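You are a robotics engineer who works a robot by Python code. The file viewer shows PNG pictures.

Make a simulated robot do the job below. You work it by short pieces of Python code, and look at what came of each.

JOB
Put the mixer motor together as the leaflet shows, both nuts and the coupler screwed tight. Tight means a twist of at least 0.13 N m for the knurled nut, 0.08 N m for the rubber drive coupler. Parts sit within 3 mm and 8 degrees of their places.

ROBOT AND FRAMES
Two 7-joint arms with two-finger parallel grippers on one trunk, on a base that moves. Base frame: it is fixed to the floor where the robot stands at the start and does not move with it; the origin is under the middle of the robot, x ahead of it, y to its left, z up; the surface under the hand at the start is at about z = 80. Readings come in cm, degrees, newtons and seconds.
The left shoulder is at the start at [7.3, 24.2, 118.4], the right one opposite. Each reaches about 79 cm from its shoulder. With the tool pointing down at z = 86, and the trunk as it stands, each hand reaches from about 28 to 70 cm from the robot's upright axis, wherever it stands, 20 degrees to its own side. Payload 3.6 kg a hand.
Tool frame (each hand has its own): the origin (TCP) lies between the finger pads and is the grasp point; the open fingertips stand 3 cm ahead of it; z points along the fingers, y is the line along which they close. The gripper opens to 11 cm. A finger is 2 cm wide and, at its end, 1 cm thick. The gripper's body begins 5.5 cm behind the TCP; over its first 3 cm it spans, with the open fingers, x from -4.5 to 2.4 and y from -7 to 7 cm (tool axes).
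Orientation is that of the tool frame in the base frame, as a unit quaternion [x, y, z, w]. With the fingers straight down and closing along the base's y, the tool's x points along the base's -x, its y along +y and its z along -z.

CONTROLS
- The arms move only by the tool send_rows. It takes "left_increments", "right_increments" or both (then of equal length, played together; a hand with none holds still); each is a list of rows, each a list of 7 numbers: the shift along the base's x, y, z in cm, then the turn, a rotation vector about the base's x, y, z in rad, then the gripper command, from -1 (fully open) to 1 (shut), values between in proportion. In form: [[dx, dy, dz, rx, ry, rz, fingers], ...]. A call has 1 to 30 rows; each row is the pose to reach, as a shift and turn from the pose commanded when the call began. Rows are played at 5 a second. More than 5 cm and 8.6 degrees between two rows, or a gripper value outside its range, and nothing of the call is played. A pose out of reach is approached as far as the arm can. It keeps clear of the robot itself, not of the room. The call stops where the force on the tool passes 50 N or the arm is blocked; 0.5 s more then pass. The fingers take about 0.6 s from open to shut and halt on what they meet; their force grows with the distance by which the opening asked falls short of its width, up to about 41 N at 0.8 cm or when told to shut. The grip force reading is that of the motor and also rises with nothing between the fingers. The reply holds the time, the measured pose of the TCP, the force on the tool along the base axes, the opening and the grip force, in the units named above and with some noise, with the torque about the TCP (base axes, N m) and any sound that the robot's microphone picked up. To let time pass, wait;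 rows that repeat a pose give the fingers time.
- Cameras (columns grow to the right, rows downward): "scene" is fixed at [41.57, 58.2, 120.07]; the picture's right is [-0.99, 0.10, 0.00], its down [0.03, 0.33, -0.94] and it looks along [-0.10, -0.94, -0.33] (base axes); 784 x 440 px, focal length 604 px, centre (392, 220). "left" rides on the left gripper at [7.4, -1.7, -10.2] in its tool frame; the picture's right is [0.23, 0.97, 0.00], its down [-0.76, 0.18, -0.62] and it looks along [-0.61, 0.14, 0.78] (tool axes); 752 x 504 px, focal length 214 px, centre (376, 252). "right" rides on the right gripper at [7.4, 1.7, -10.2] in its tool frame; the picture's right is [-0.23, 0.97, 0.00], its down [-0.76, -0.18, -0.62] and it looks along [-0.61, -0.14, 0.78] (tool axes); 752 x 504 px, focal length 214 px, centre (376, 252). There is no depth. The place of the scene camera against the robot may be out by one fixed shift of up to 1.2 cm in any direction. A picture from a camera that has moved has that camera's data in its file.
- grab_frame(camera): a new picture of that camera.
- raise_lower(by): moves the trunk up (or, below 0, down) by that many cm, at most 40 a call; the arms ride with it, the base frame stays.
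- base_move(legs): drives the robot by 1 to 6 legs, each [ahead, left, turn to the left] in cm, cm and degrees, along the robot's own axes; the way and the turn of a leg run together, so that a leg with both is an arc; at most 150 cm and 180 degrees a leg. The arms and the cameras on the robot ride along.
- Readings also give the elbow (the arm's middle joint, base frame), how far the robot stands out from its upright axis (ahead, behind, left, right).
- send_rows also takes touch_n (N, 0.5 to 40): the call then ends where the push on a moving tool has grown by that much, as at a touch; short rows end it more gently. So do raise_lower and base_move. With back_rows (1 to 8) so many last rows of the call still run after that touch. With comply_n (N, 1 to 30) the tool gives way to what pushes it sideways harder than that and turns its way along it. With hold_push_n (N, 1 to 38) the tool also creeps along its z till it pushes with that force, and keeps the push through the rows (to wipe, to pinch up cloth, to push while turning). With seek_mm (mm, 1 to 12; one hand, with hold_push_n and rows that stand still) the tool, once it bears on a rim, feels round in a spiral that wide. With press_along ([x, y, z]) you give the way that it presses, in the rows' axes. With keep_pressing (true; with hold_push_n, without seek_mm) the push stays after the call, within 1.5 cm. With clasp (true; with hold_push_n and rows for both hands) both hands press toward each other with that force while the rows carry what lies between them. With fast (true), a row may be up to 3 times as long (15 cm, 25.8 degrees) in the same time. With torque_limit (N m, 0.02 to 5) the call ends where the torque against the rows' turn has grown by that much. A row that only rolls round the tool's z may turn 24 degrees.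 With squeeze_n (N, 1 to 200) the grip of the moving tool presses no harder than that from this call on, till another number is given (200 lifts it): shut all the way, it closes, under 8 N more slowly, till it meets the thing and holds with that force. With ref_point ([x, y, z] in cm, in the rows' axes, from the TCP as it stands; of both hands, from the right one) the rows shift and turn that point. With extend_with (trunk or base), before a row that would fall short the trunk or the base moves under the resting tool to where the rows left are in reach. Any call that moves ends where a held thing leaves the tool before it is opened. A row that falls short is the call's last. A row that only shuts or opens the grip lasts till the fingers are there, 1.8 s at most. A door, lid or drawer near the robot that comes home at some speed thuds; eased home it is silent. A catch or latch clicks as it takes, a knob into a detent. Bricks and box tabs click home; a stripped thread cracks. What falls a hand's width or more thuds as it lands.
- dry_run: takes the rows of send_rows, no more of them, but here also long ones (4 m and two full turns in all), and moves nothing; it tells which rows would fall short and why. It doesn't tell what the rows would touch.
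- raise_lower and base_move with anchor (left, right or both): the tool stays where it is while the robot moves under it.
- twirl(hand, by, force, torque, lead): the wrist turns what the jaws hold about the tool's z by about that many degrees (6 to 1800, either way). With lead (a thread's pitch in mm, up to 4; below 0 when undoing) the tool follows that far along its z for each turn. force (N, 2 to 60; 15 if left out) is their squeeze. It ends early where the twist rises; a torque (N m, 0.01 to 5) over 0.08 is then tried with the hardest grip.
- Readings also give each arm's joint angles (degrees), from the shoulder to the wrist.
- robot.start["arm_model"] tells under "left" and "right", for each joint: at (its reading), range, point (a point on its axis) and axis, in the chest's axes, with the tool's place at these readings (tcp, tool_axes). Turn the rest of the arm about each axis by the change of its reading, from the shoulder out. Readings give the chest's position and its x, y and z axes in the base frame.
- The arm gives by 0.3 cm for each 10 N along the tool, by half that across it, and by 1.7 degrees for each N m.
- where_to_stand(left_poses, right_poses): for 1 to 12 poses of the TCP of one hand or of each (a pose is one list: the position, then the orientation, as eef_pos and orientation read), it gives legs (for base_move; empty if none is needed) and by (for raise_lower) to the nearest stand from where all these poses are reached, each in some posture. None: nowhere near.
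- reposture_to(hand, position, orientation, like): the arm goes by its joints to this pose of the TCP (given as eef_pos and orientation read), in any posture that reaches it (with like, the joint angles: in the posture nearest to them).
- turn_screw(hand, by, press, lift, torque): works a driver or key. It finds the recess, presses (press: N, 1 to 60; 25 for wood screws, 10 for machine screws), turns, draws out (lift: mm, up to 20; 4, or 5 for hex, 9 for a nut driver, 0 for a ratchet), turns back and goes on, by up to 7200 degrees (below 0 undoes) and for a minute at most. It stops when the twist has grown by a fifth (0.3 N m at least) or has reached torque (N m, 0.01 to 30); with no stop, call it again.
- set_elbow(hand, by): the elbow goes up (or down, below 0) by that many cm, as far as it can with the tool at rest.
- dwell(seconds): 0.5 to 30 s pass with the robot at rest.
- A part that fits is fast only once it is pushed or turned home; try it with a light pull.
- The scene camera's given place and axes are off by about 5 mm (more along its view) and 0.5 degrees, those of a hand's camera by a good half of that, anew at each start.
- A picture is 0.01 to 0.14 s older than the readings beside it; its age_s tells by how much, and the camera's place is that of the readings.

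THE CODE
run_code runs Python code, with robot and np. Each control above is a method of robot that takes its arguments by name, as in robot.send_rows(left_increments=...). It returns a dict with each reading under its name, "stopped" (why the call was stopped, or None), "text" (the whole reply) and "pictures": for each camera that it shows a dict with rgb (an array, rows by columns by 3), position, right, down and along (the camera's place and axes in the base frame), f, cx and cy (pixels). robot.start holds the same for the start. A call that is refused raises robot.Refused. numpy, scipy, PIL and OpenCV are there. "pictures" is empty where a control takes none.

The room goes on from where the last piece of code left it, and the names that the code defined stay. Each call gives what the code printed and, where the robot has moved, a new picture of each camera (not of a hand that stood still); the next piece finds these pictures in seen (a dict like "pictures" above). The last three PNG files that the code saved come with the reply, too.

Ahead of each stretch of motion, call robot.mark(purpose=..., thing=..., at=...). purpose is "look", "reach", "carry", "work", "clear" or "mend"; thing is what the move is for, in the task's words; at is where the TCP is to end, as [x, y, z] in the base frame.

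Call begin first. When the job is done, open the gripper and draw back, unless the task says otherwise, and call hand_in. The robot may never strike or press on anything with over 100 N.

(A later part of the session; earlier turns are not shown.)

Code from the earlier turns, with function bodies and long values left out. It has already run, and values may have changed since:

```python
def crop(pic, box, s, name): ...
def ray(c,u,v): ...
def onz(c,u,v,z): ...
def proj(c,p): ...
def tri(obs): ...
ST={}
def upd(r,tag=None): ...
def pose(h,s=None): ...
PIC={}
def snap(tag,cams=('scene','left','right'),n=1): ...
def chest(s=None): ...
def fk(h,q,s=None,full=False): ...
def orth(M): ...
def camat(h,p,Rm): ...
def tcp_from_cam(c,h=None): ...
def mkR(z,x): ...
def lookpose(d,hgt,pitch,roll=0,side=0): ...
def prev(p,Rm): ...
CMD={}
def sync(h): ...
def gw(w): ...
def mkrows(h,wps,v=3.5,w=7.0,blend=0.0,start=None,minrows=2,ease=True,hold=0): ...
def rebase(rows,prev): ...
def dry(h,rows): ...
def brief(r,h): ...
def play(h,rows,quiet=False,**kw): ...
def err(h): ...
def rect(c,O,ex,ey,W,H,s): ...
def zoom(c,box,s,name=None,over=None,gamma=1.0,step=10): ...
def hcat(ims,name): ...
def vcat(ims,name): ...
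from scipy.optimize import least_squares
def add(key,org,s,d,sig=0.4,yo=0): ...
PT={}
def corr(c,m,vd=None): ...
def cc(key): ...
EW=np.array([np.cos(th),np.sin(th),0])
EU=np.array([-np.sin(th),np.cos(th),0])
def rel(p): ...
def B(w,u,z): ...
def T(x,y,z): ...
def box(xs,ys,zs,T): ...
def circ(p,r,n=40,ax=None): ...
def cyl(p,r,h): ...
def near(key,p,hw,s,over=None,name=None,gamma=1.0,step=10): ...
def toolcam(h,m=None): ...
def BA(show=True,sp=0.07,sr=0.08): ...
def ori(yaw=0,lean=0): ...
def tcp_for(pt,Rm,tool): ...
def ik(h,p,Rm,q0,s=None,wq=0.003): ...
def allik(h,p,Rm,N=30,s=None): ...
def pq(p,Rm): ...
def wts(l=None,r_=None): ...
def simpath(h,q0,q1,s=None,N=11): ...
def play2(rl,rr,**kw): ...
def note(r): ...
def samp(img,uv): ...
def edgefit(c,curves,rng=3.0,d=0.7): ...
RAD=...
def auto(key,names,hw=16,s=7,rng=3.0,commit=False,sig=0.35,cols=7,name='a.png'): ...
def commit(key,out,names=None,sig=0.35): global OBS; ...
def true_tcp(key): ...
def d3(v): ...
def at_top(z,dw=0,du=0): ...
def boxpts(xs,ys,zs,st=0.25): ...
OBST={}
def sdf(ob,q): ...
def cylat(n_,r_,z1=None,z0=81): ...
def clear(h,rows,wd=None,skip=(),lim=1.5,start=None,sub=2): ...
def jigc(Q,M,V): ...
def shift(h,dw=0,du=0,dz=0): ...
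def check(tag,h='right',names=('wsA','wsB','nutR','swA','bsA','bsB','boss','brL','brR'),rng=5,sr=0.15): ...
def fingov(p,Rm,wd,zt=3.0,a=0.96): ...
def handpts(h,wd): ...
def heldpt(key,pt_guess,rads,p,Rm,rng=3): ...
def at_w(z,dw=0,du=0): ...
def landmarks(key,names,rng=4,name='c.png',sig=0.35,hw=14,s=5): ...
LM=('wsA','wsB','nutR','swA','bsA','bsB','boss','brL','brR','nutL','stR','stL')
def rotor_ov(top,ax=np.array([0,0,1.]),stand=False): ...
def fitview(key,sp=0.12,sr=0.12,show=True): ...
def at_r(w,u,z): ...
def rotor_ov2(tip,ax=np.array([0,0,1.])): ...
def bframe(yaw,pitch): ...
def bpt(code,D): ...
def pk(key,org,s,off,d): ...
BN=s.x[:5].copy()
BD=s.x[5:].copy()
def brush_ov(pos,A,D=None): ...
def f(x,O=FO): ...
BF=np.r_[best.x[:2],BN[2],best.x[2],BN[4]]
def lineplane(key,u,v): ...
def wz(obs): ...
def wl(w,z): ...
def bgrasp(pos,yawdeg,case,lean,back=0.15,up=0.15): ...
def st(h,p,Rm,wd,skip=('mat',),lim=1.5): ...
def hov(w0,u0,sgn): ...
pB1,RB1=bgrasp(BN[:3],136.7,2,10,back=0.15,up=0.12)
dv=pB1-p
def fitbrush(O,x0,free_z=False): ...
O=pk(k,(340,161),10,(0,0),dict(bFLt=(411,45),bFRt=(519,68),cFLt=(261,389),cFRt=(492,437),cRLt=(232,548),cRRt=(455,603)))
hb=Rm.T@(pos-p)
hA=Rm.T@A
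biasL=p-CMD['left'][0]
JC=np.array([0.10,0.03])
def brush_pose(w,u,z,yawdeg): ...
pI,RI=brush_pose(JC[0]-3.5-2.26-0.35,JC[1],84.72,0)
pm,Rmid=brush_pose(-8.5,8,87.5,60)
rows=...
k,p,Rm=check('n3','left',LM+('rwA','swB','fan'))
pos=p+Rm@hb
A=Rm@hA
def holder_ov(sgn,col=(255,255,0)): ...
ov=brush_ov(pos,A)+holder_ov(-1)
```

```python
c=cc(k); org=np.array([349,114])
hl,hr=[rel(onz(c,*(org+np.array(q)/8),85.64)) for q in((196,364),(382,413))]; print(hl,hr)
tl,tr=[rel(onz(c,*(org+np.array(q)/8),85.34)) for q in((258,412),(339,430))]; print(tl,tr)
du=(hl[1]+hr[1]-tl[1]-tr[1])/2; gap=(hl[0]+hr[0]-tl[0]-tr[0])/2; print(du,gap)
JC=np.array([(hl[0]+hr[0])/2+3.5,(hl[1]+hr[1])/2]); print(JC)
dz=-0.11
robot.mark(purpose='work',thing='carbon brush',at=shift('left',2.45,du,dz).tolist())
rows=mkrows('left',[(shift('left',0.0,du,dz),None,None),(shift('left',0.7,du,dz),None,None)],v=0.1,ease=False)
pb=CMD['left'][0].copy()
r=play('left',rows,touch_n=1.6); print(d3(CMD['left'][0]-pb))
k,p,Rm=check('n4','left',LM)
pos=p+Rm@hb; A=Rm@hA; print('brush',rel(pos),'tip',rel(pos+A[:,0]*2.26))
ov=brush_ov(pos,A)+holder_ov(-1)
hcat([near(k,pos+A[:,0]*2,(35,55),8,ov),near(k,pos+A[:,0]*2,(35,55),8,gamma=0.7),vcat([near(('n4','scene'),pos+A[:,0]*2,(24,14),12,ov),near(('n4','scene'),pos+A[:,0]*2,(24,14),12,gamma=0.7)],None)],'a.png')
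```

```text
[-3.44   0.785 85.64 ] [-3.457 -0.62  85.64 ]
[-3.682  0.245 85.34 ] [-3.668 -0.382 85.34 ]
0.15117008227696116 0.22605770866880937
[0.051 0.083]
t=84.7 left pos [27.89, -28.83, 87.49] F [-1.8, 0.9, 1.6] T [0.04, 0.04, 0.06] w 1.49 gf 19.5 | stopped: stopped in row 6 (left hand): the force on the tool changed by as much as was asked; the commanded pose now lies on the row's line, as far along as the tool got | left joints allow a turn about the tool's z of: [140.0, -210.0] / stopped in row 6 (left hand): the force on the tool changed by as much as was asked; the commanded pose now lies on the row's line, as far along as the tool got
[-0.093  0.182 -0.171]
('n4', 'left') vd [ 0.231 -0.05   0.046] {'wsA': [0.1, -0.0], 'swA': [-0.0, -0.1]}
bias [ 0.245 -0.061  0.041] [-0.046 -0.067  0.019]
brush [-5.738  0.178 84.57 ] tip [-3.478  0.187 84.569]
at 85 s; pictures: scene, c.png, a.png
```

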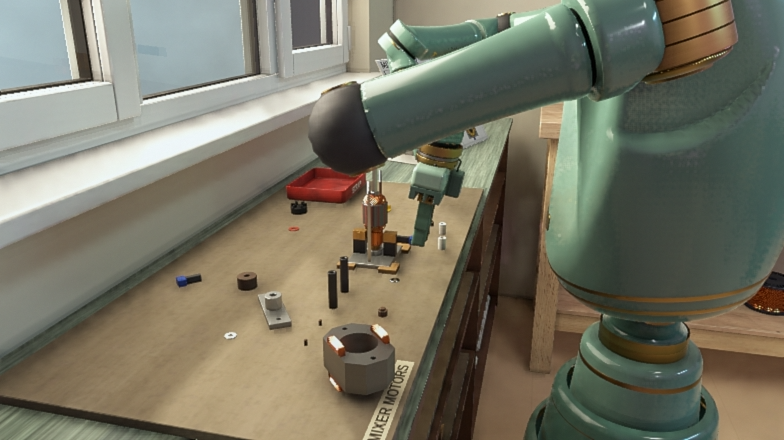

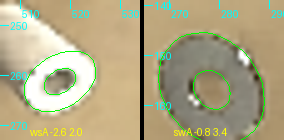

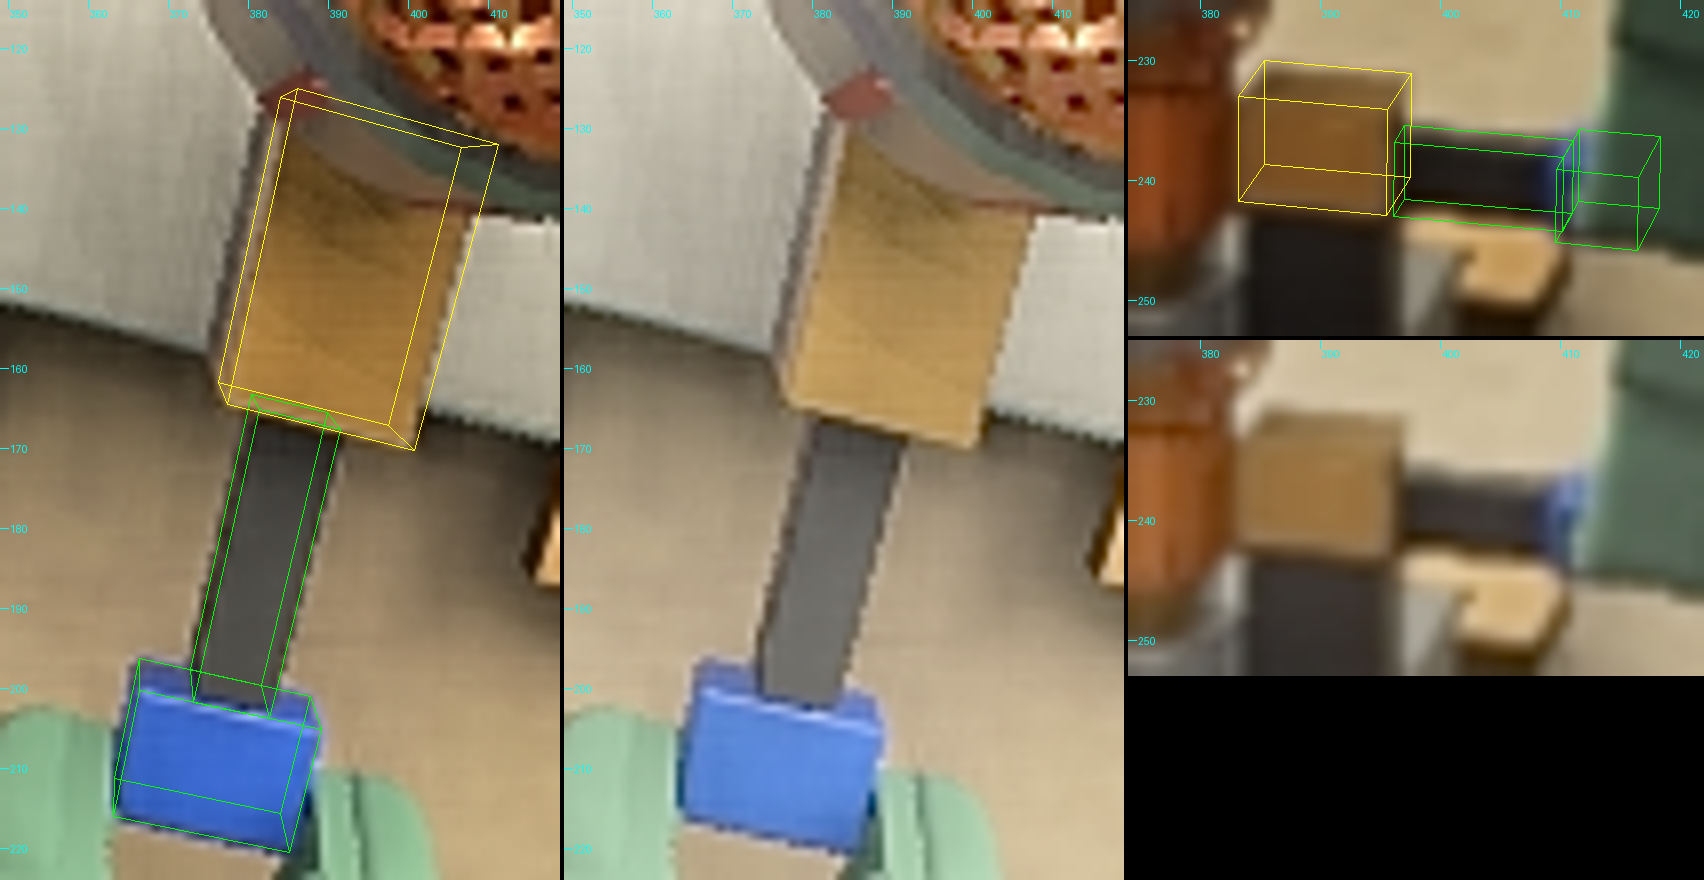

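```python
du,dz=-0.09,0.11
rows=mkrows('left',[(shift('left',-0.12,0,0),None,None),(shift('left',-0.12,du,dz),None,None),(shift('left',0.6,du,dz),None,None)],v=0.09,ease=False)
pb=CMD['left'][0].copy()
r=play('left',rows[:3]); r=play('left',rebase(rows[3:],rows[2]),touch_n=1.6); print(d3(CMD['left'][0]-pb))
k,p,Rm=check('n5','left',LM)
pos=p+Rm@hb; A=Rm@hA; print('brush',rel(pos),'tip',rel(pos+A[:,0]*2.26))
ov=brush_ov(pos,A)+holder_ov(-1)
hcat([near(k,pos+A[:,0]*2,(35,55),8,ov),near(k,pos+A[:,0]*2,(35,55),8,gamma=0.7),vcat([near(('n5','scene'),pos+A[:,0]*2,(24,14),12,ov),near(('n5','scene'),pos+A[:,0]*2,(24,14),12,gamma=0.7)],None)],'a.png')
```

```text
t=85.6 left pos [27.89, -28.89, 87.67] F [0.1, 0.6, -1.1] T [0.01, 0.0, 0.0] w 1.49 gf 20.1 | stopped: None | left joints allow a turn about the tool's z of: [140.0, -210.0]
t=87.7 left pos [28.35, -29.04, 87.61] F [-0.1, -0.1, 0.6] T [-0.02, -0.01, -0.01] w 1.49 gf 19.5 | stopped: None | left joints allow a turn about the tool's z of: [130.0, -210.0]
[ 0.6  -0.09  0.11]
('n5', 'left') vd [0.21  0.113 0.084] {'wsA': [0.1, 0.0], 'nutR': [-0.0, -0.1], 'swA': [-0.1, -0.0]}
bias [ 0.239 -0.05   0.07 ] [ 0.085 -0.018  0.038]
brush [-5.146  0.107 84.707] tip [-2.886  0.115 84.704]
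at 88 s; pictures: scene, left, c.png, a.png
```

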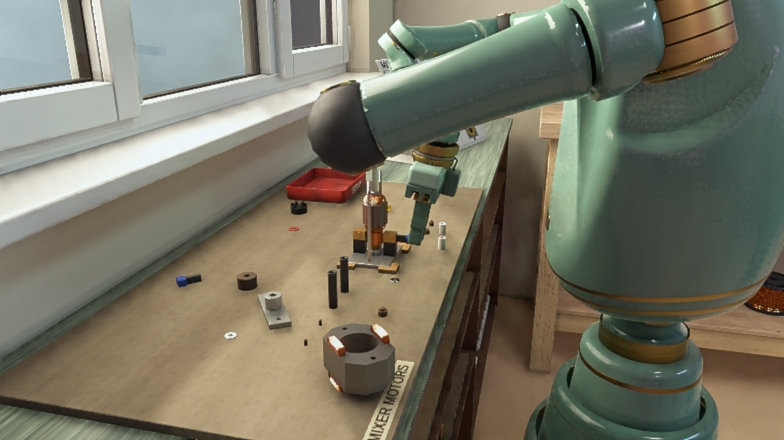

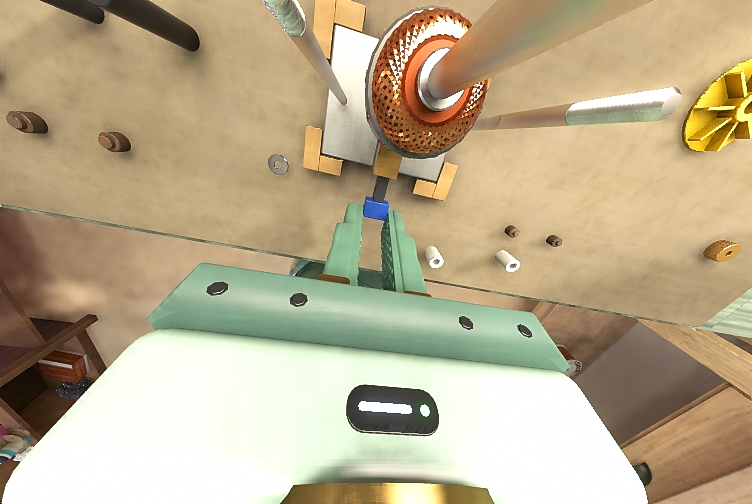

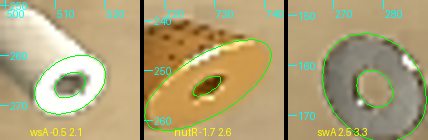

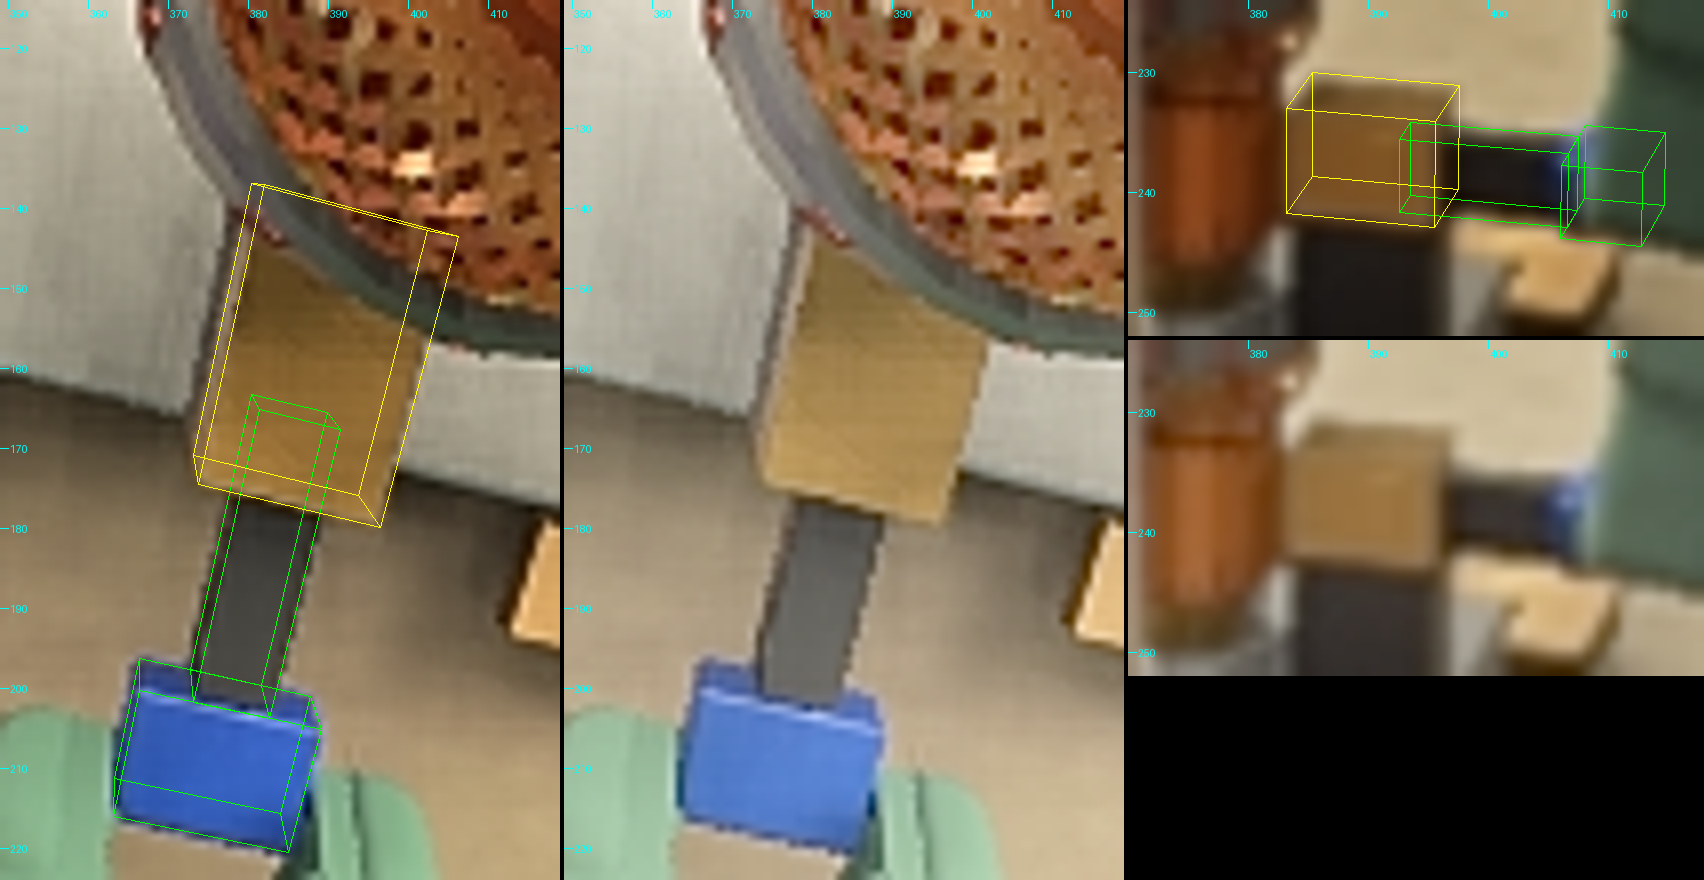

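```python
rows=mkrows('left',[(shift('left',1.45,0,0),None,None)],v=0.25,ease=False)
rows=np.vstack([rows]+[[*(EW*d),0,0,0,1] for d in np.arange(1.53,2.0,0.08)])
print(clear('left',rows[:-3],1.5,skip=('mat',),start=(p,Rm)))
pb=CMD['left'][0].copy()
r=play('left',rows,touch_n=3.5); print(d3(CMD['left'][0]-pb))
k,p,Rm=check('n6','left',LM)
pos=p+Rm@hb; A=Rm@hA; print('brush',rel(pos),'tip',rel(pos+A[:,0]*2.26))
ov=brush_ov(pos,A)+holder_ov(-1)
hcat([near(k,pos+A[:,0]*1,(35,45),8,ov),near(k,pos+A[:,0]*1,(35,45),8,gamma=0.7),vcat([near(('n6','scene'),pos+A[:,0]*2,(24,14),12,ov),near(('n6','scene'),pos+A[:,0]*2,(24,14),12,gamma=0.7)],None)],'a.png')
```

```text
[(0.26, ('holdN', 'tip'), 9.0), (1.1, ('shaft', 'cam'), 9.0)]
t=90.7 left pos [30.02, -29.61, 87.76] F [-1.5, 0.8, 1.9] T [0.02, 0.01, 0.01] w 1.49 gf 20.1 | stopped: stopped in row 12 (left hand): the force on the tool changed by as much as was asked; the commanded pose now lies on the row's line, as far along as the tool got | left joints allow a turn about the tool's z of: [130.0, -210.0] / stopped in row 12 (left hand): the force on the tool changed by as much as was asked; the commanded pose now lies on the row's line, as far along as the tool got
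[ 1.71  -0.117  0.021]
('n6', 'left') vd [ 0.146 -0.053  0.052] {'wsA': [-0.0, 0.1], 'nutR': [-0.0, -0.1], 'swA': [0.4, -0.0], 'bsA': [-0.1, -0.0]}
bias [ 0.167 -0.037  0.039] [ 0.101 -0.103  0.04 ]
brush [-3.5    0.002 84.703] tip [-1.24   0.007 84.706]
at 91 s; pictures: scene, left, c.png, a.png
```

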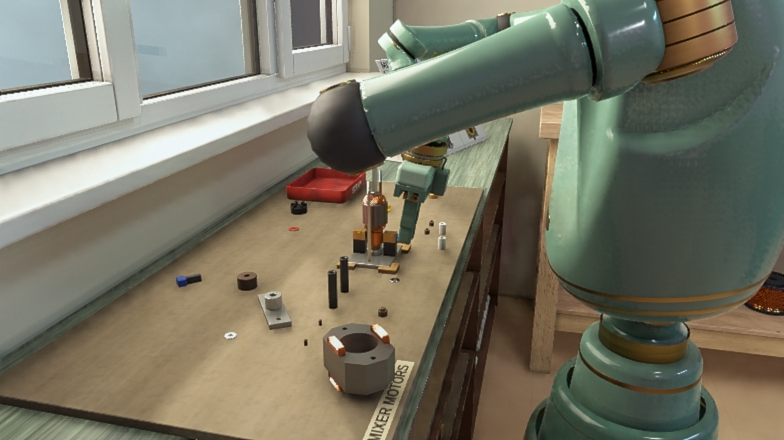

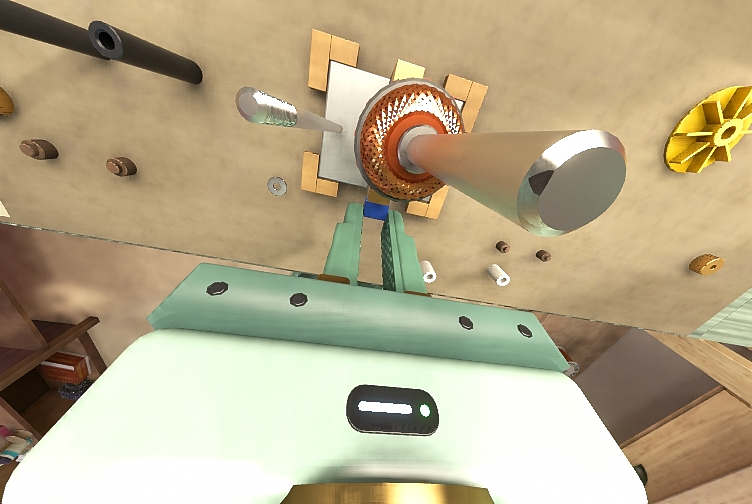

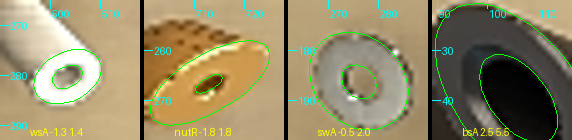

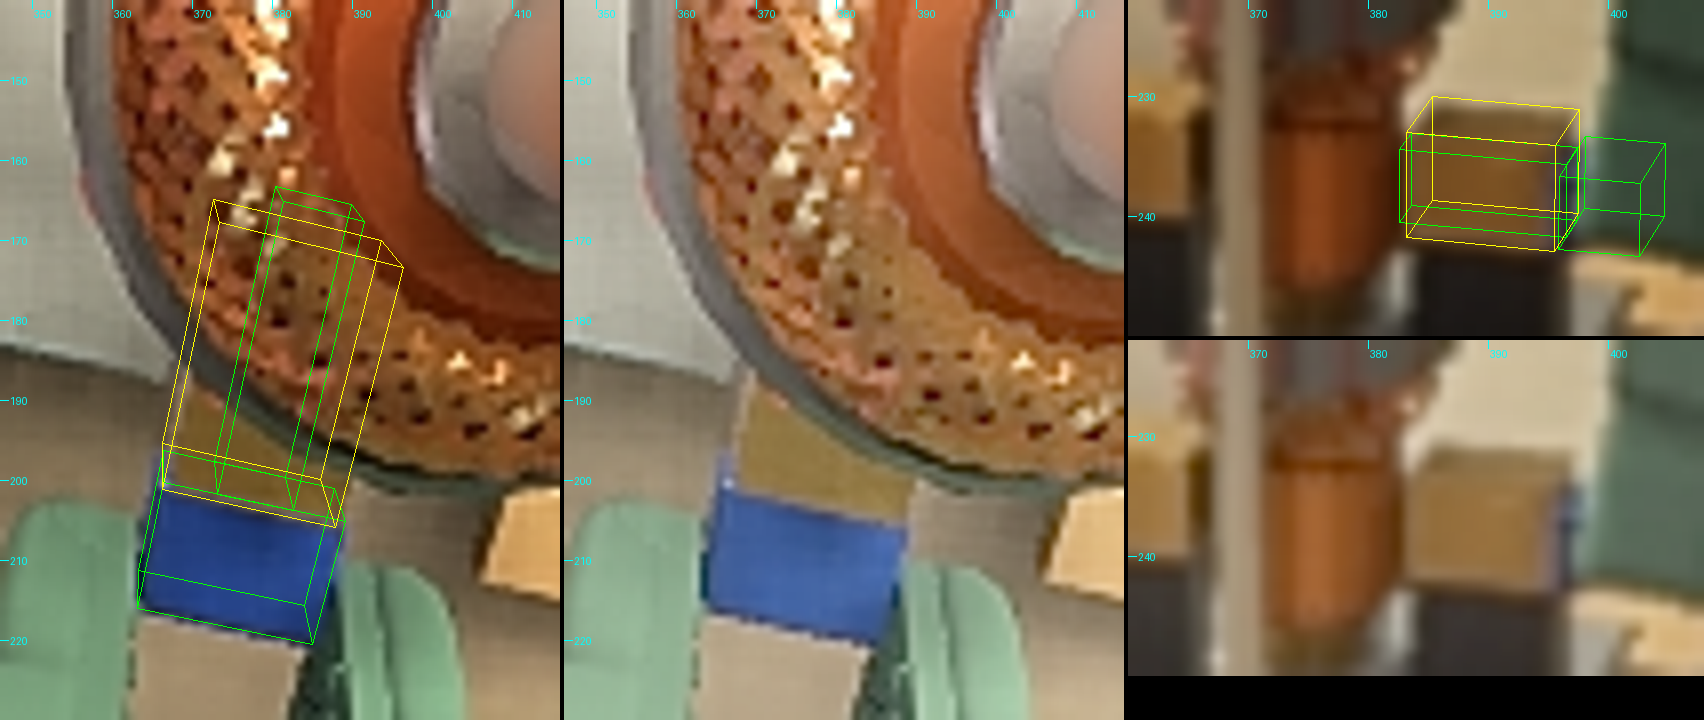

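```python
rows=np.array([[*(EW*d),0,0,0,1] for d in (0.04,0.08,0.08,0.08)])
r=play('left',rows); print(d3(np.array(r['left_mean force'])))
rows=np.array([[*(EW*d),0,0,0,1] for d in (-0.1,-0.2,-0.26,-0.26,-0.26)])
r=play('left',rows); print(d3(np.array(r['left_mean force'])))
k,p,Rm=check('n7','left',LM)
pos=p+Rm@hb; A=Rm@hA; print('brush',rel(pos))
hcat([near(k,pos+A[:,0]*0.5,(25,25),14,gamma=0.7),near(('n6','left'),pos+A[:,0]*0.5,(25,25),14,gamma=0.7)],'a.png')
```

```text
t=91.6 left pos [30.03, -29.61, 87.76] F [-3.3, 1.6, 1.5] T [0.05, 0.06, 0.0] w 1.49 gf 20.3 | stopped: None | left joints allow a turn about the tool's z of: [130.0, -210.0]
[-3.173 -0.116  1.08 ]
t=92.9 left pos [29.99, -29.62, 87.75] F [0.7, 0.2, 1.1] T [-0.01, -0.05, -0.02] w 1.49 gf 20.0 | stopped: None | left joints allow a turn about the tool's z of: [130.0, -210.0]
[0.269 0.679 0.89 ]
('n7', 'left') vd [ 0.091 -0.01   0.029] {'wsA': [-0.1, 0.3], 'nutR': [-0.0, -0.1], 'swA': [0.3, -0.3], 'bsA': [-0.1, 0.0]}
bias [ 0.335 -0.04   0.028] [ 0.085 -0.296  0.066]
brush [-3.501 -0.    84.698]
at 93 s; pictures: scene, c.png, a.png
```

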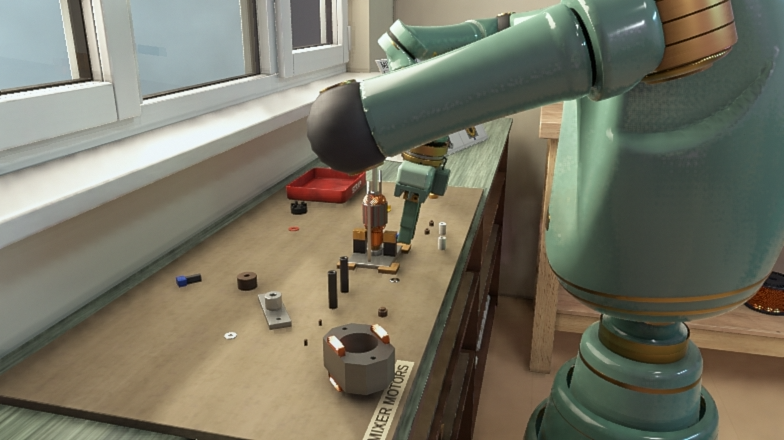

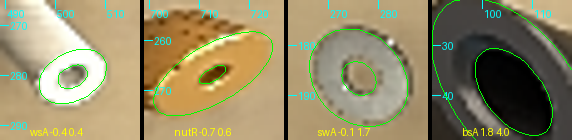

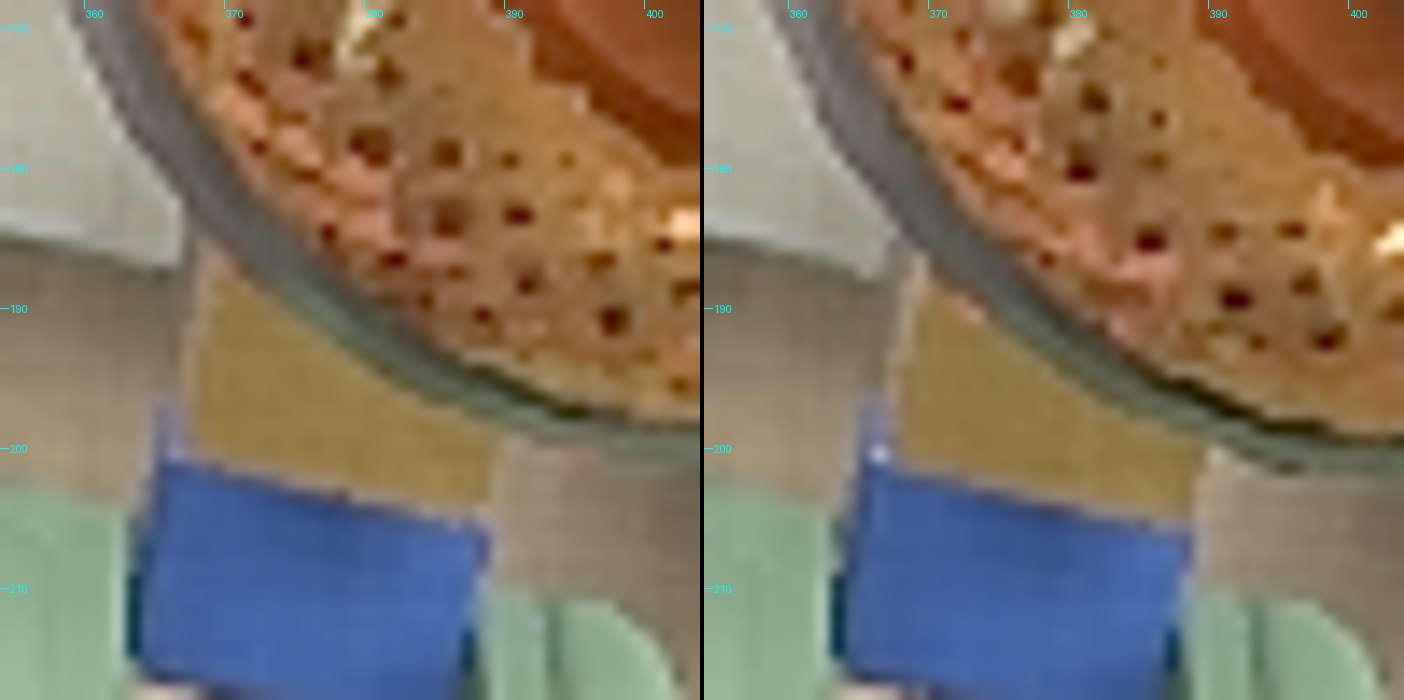

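```python
rows=np.array([[*(EW*d),0,0,0,1] for d in (0.2,0.36,0.46,0.48,0.48,0.48)])
r=play('left',rows); print(d3(np.array(r['left_mean force'])))
o=snap('n8',n=4)
rows=np.array([[*(EW*d),0,0,0,1] for d in (-0.25,-0.5,-0.66,-0.68,-0.68,-0.68)])
r=play('left',rows); print(d3(np.array(r['left_mean force'])))
k,p,Rm=check('n9','left',LM)
pos=p+Rm@hb; A=Rm@hA; print('brush',rel(pos))
hcat([near(k,pos+A[:,0]*0.5,(25,25),12,gamma=0.7),zoom(PIC['n8','left'],(352,170,402,220),12,gamma=0.7),near(('n8','scene'),B(0,0,88),(28,48),7)],'a.png')
```

```text
t=94.1 left pos [30.04, -29.64, 87.77] F [-6.7, 3.6, 2.1] T [0.09, 0.12, 0.03] w 1.49 gf 20.4 | stopped: None | left joints allow a turn about the tool's z of: [130.0, -210.0]
[-7.449  1.203  1.95 ]
t=95.8 left pos [29.71, -29.61, 87.62] F [0.1, -0.5, 1.2] T [-0.01, -0.02, -0.04] w 1.49 gf 20.0 | stopped: None | left joints allow a turn about the tool's z of: [130.0, -210.0]
[-0.04  -0.216  1.11 ]
('n9', 'left') vd [0.105 0.039 0.071] {'wsA': [0.1, 0.1], 'nutR': [-0.0, -0.1], 'swA': [-0.4, 0.4], 'bsA': [0.1, -0.2]}
bias [ 0.292 -0.008  0.04 ] [ 0.029 -0.006  0.05 ]
brush [-3.759  0.028 84.7  ]
at 96 s; pictures: scene, c.png, a.png
```

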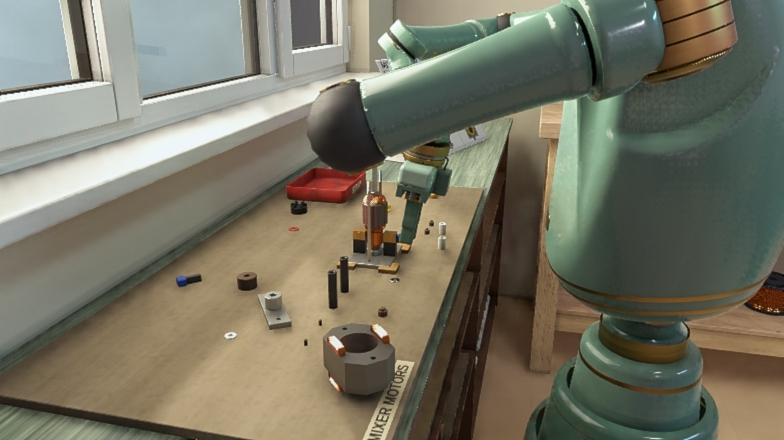

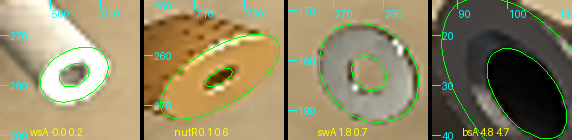

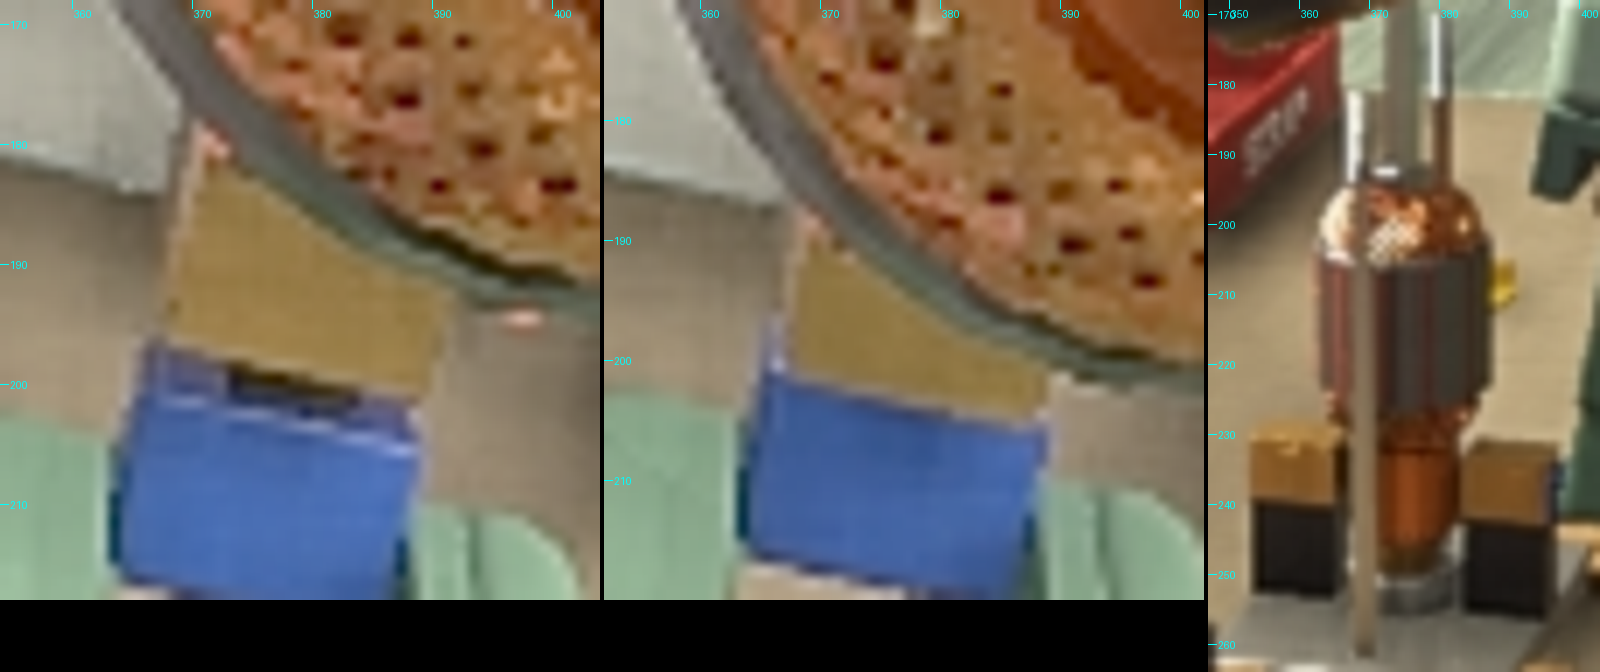

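```python
rows=np.array([[*(EW*d),0,0,0,1] for d in (0.12,0.24,0.33,0.36)])
r=play('left',rows); print(d3(np.array(r['left_contact_force'])))
g=gw(2.4)
robot.mark(purpose='clear',thing='carbon brush',at=shift('left',-3,0,1.5).tolist())
r=play('left',[[*(-0.06*EW),0,0,0,g]])
OBST['capN']=('box',(-4.55,-0.7,84.2),(-3.4,0.82,85.25))
print(ST['left_elbow'],rel(np.array(ST['left_elbow'])),ST['left_joint angles'])
yf=np.degrees(BF[3])-360; Af=bframe(BF[3],0); BF[2]=81.52
RF=ori(yf,28)
pF=tcp_for(BF[:3]+Af[:,0]*0.15+[0,0,-0.51+0.2],RF,[-1.1,0,3.2])
rows=mkrows('left',[(shift('left',-2.5,0,1.0),None,None),(B(-8,8,95),ori(-170,12),None),(B(4,15,96),ori(-155,20),gw(2.8)),(pF+[0,0,5],RF,None),(pF+[0,0,1.3],None,None)],v=3.2,blend=1.0,hold=1)
print(len(rows),clear('left',rows,lim=2.5,skip=('mat',)),dry('left',rows))
```

```text
t=96.9 left pos [29.86, -29.64, 87.81] F [-2.0, -0.1, 4.4] T [0.0, -0.01, -0.02] w 1.49 gf 20.5 | stopped: None | left joints allow a turn about the tool's z of: [130.0, -210.0]
[-1.852 -0.762  4.4  ]
t=98.5 left pos [29.95, -29.62, 87.58] F [1.2, -0.7, 0.0] T [-0.02, 0.02, -0.03] w 2.38 gf 0.1 | stopped: None | left joints allow a turn about the tool's z of: [130.0, -210.0]
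[39.56, -2.78, 107.42] [ -5.379  28.672 107.42 ] [78.6, 14.6, -95.1, 115.5, 95.1, -111.9, -41.2]
20 [(0.44, ('capN', 'tip'), 0.5), (0.72, ('holdN', 'tip'), 0.0), (1.11, ('shaft', 'cam'), 0.0), (1.56, ('sill', 'body'), 18.0), (1.85, ('holdN', 'fing'), 0.0), (1.94, ('capN', 'fing'), 0.0), (2.45, ('core', 'tip'), 0.0)] every row is in reach
at 98 s; pictures: scene, left
```

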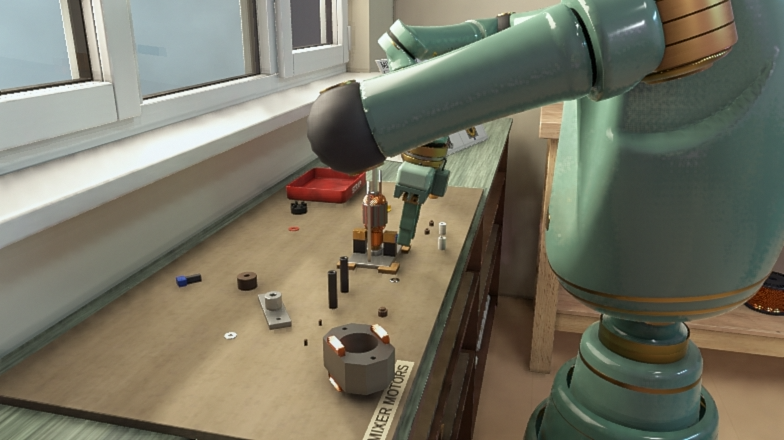

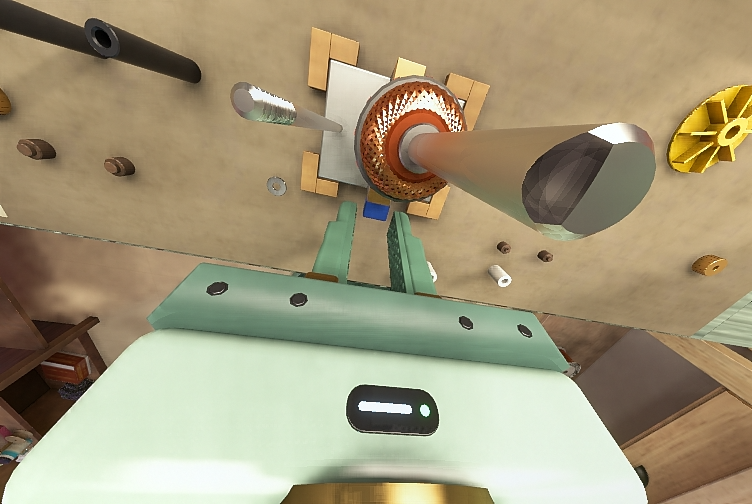

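```python
robot.mark(purpose='reach',thing='carbon brush',at=pF.tolist())
r=play('left',rows)
PT['stand']=B(14.98,15.0,82.72); RAD['stand']=(1.35,0.45)
k,p,Rm=check('f1','left',LM+('rwA','swB','coup'))
ov=brush_ov(BF[:3],Af)+[(q,(255,255,0)) for q in fingov(p,Rm,2.8)]
hcat([near(k,BF[:3],(45,45),9,ov),near(k,BF[:3],(45,45),9,gamma=0.7)],'a.png')
near(('f1','scene'),B(0,0,89),(45,60),7,rotor_ov2(B(0.1,0.03,82.0)),'b.png')
```

```text
t=102.9 left pos [62.82, -24.7, 85.67] F [-0.6, -0.1, 0.0] T [-0.02, -0.01, 0.03] w 2.81 gf 0.1 | stopped: None | left joints allow a turn about the tool's z of: [110.0, -270.0]
('f1', 'left') vd [0.01  0.034 0.168] {'boss': [-0.2, 0.2], 'brL': [0.2, 0.0], 'swB': [0.0, -0.2]}
bias [ 0.202 -0.02  -0.058] [ 0.11   0.193 -0.374]
at 103 s; pictures: scene, left, c.png, a.png, b.png
```

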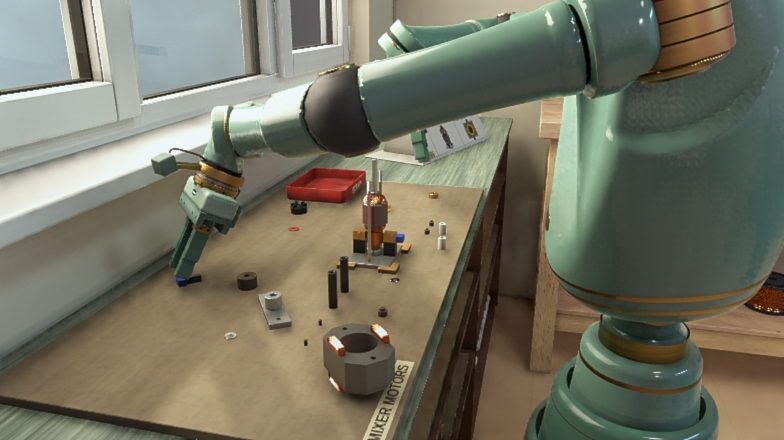

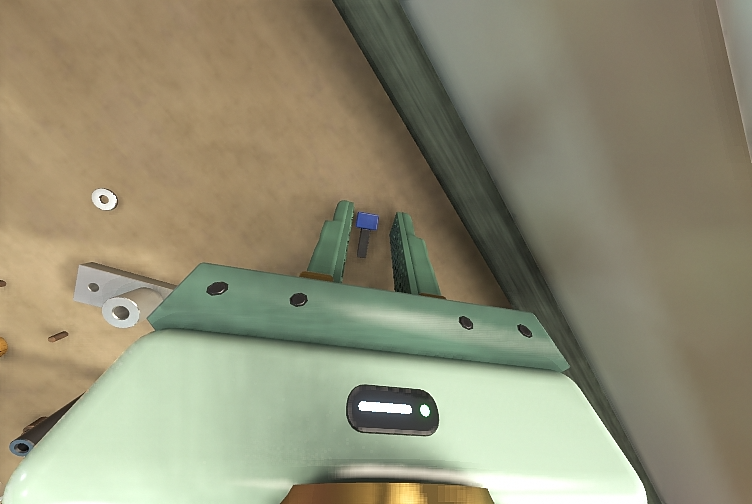

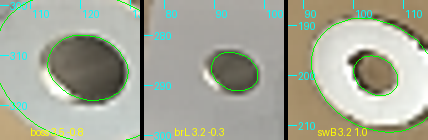

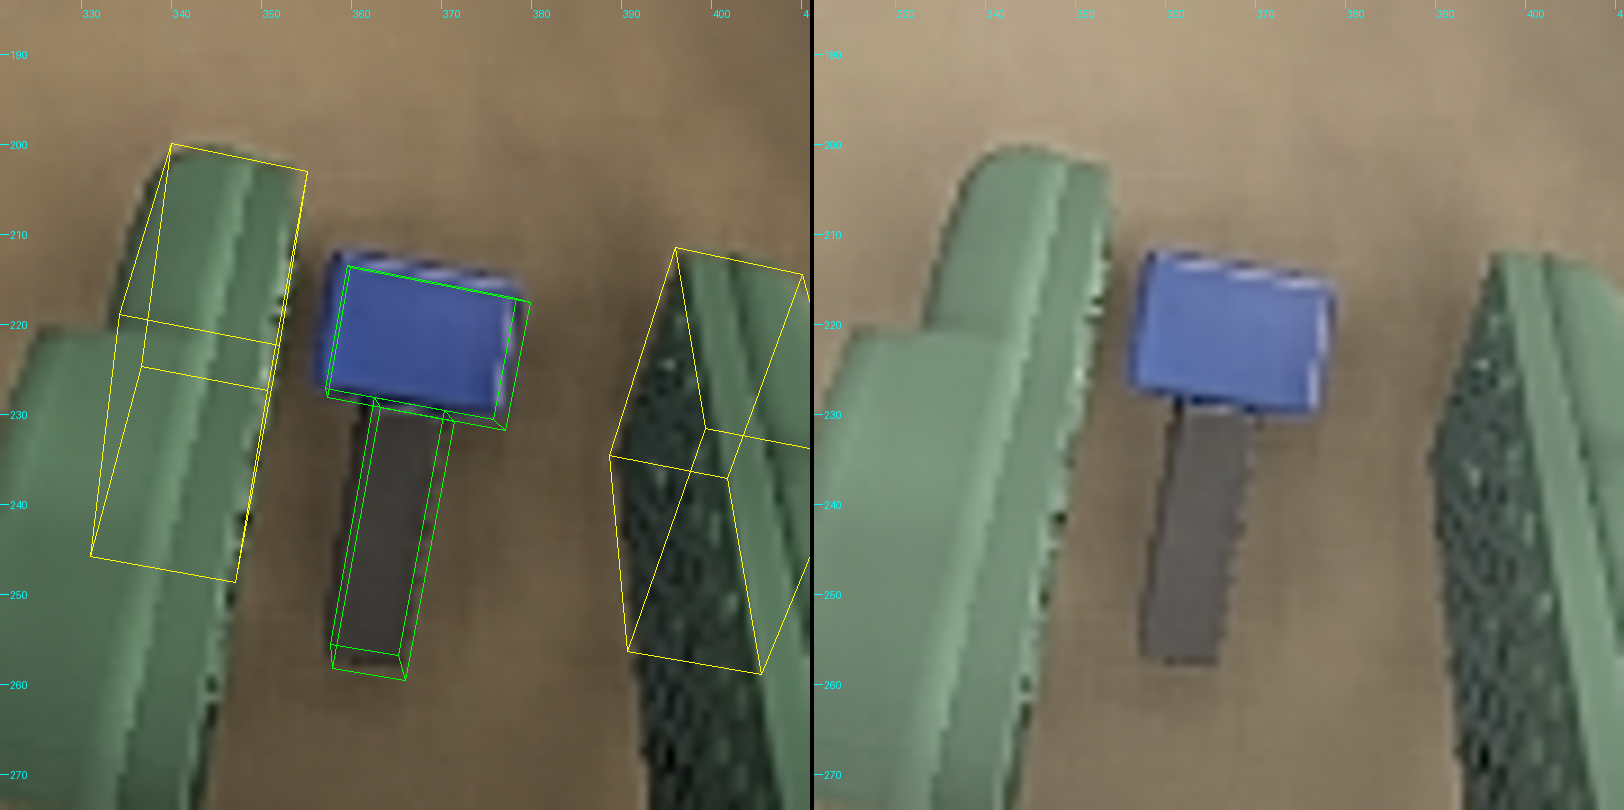

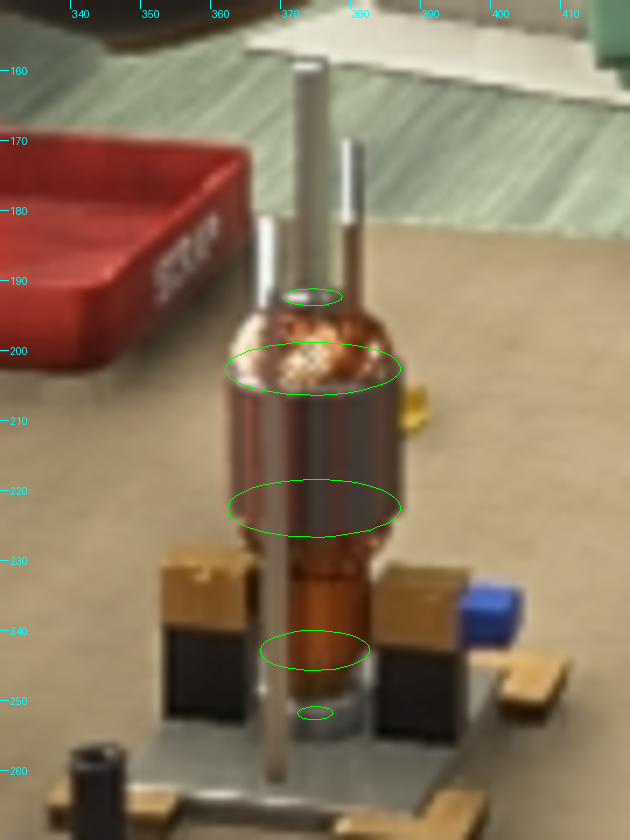

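```python
O=pk(k,(321,184),9,(0,0),dict(cRLt=(523,286),cRRt=(336,250),cFLt=(502,415),cFRt=(314,385),bFLt=(403,667),bFRt=(328,657)))
pos,A=fitbrush(O,BF); print(rel(pos))
yf=np.degrees(np.arctan2(A[:,0]@EU,A[:,0]@EW)); RF=ori(yf,28)
pF=tcp_for(pos+A[:,0]*0.15+[0,0,-0.51+0.2],RF,[-1.1,0,3.2]); dv=pF-p; print(d3(dv),yf)
rows=mkrows('left',[(CMD['left'][0]+dv*[1,1,0.3],RF,None),(CMD['left'][0]+dv,None,None)],v=0.45,ease=False)
r=play('left',rows,touch_n=2.5)
r=play('left',[[0,0,0,0,0,0,1.0]],squeeze_n=15)
hb=RF.T@(pos-pF); hA=RF.T@A; biasL=pF-CMD['left'][0]
pS,RS=brush_pose(13.5,9,81.52,180)
rows=mkrows('left',[(shift('left',-1,-0.5,2.5),None,None),(pS-biasL+[0,0,2.5],RS,None),(pS-biasL+[0,0,0.35],None,None)],v=2.5,blend=0.7)
print(clear('left',rows,1.5,lim=3,skip=('mat',)),dry('left',rows))
if r['left_gripper_width']>1.3:
    robot.mark(purpose='carry',thing='carbon brush',at=pS.tolist())
    r=play('left',rows)
    r=play('left',mkrows('left',[(shift('left',0,0,-0.5),None,None)],v=0.12,ease=False),touch_n=1.5)
    k,p,Rm=check('f2','left',LM+('rwA','swB'))
    pos=p+Rm@hb; print(rel(pos)); ov=brush_ov(pos,Rm@hA)
    hcat([near(k,pos,(45,45),8,ov),near(('f2','scene'),pos,(25,25),12,ov)],'a.png')
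```

```text
rms 0.28079498324951835 224.93417415041282
[24.221 16.294 81.52 ]
[-0.18   0.154 -1.242] -135.06582584958718
t=104.0 left pos [62.69, -24.59, 84.51] F [-0.1, 0.2, 0.2] T [0.0, -0.02, -0.04] w 2.81 gf 0.0 | stopped: None | left joints allow a turn about the tool's z of: [110.0, -270.0]
t=105.5 left pos [62.69, -24.58, 84.53] F [0.3, 0.1, 1.7] T [0.02, 0.05, 0.02] w 1.53 gf 11.6 | stopped: None | left joints allow a turn about the tool's z of: [110.0, -270.0]
[(1.28, ('stand', 'tip'), 6.5), (2.2, ('sill', 'body'), 0.0)] every row is in reach
t=108.3 left pos [49.98, -27.33, 84.87] F [0.5, -0.4, 0.4] T [0.0, 0.0, 0.0] w 1.53 gf 12.3 | stopped: None | left joints allow a turn about the tool's z of: [100.0, -300.0]
t=109.8 left pos [50.04, -27.28, 84.61] F [-0.9, -0.3, -1.0] T [0.03, -0.04, 0.06] w 1.53 gf 12.7 | stopped: stopped in row 5 (left hand): the force on the tool changed by as much as was asked; the commanded pose now lies on the row's line, as far along as the tool got | left joints allow a turn about the tool's z of: [100.0, -300.0] / stopped in row 5 (left hand): the force on the tool changed by as much as was asked; the commanded pose now lies on the row's line, as far along as the tool got
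('f2', 'left') vd [-0.022 -0.082 -0.033] {'nutR': [0.1, -0.2], 'rwA': [-0.0, 0.3], 'swB': [-0.0, -0.1]}
bias [-0.022 -0.078 -0.034] [0.025 0.005 0.051]
[13.4    9.007 81.568]
at 110 s; pictures: scene, left, c.png, a.png
```

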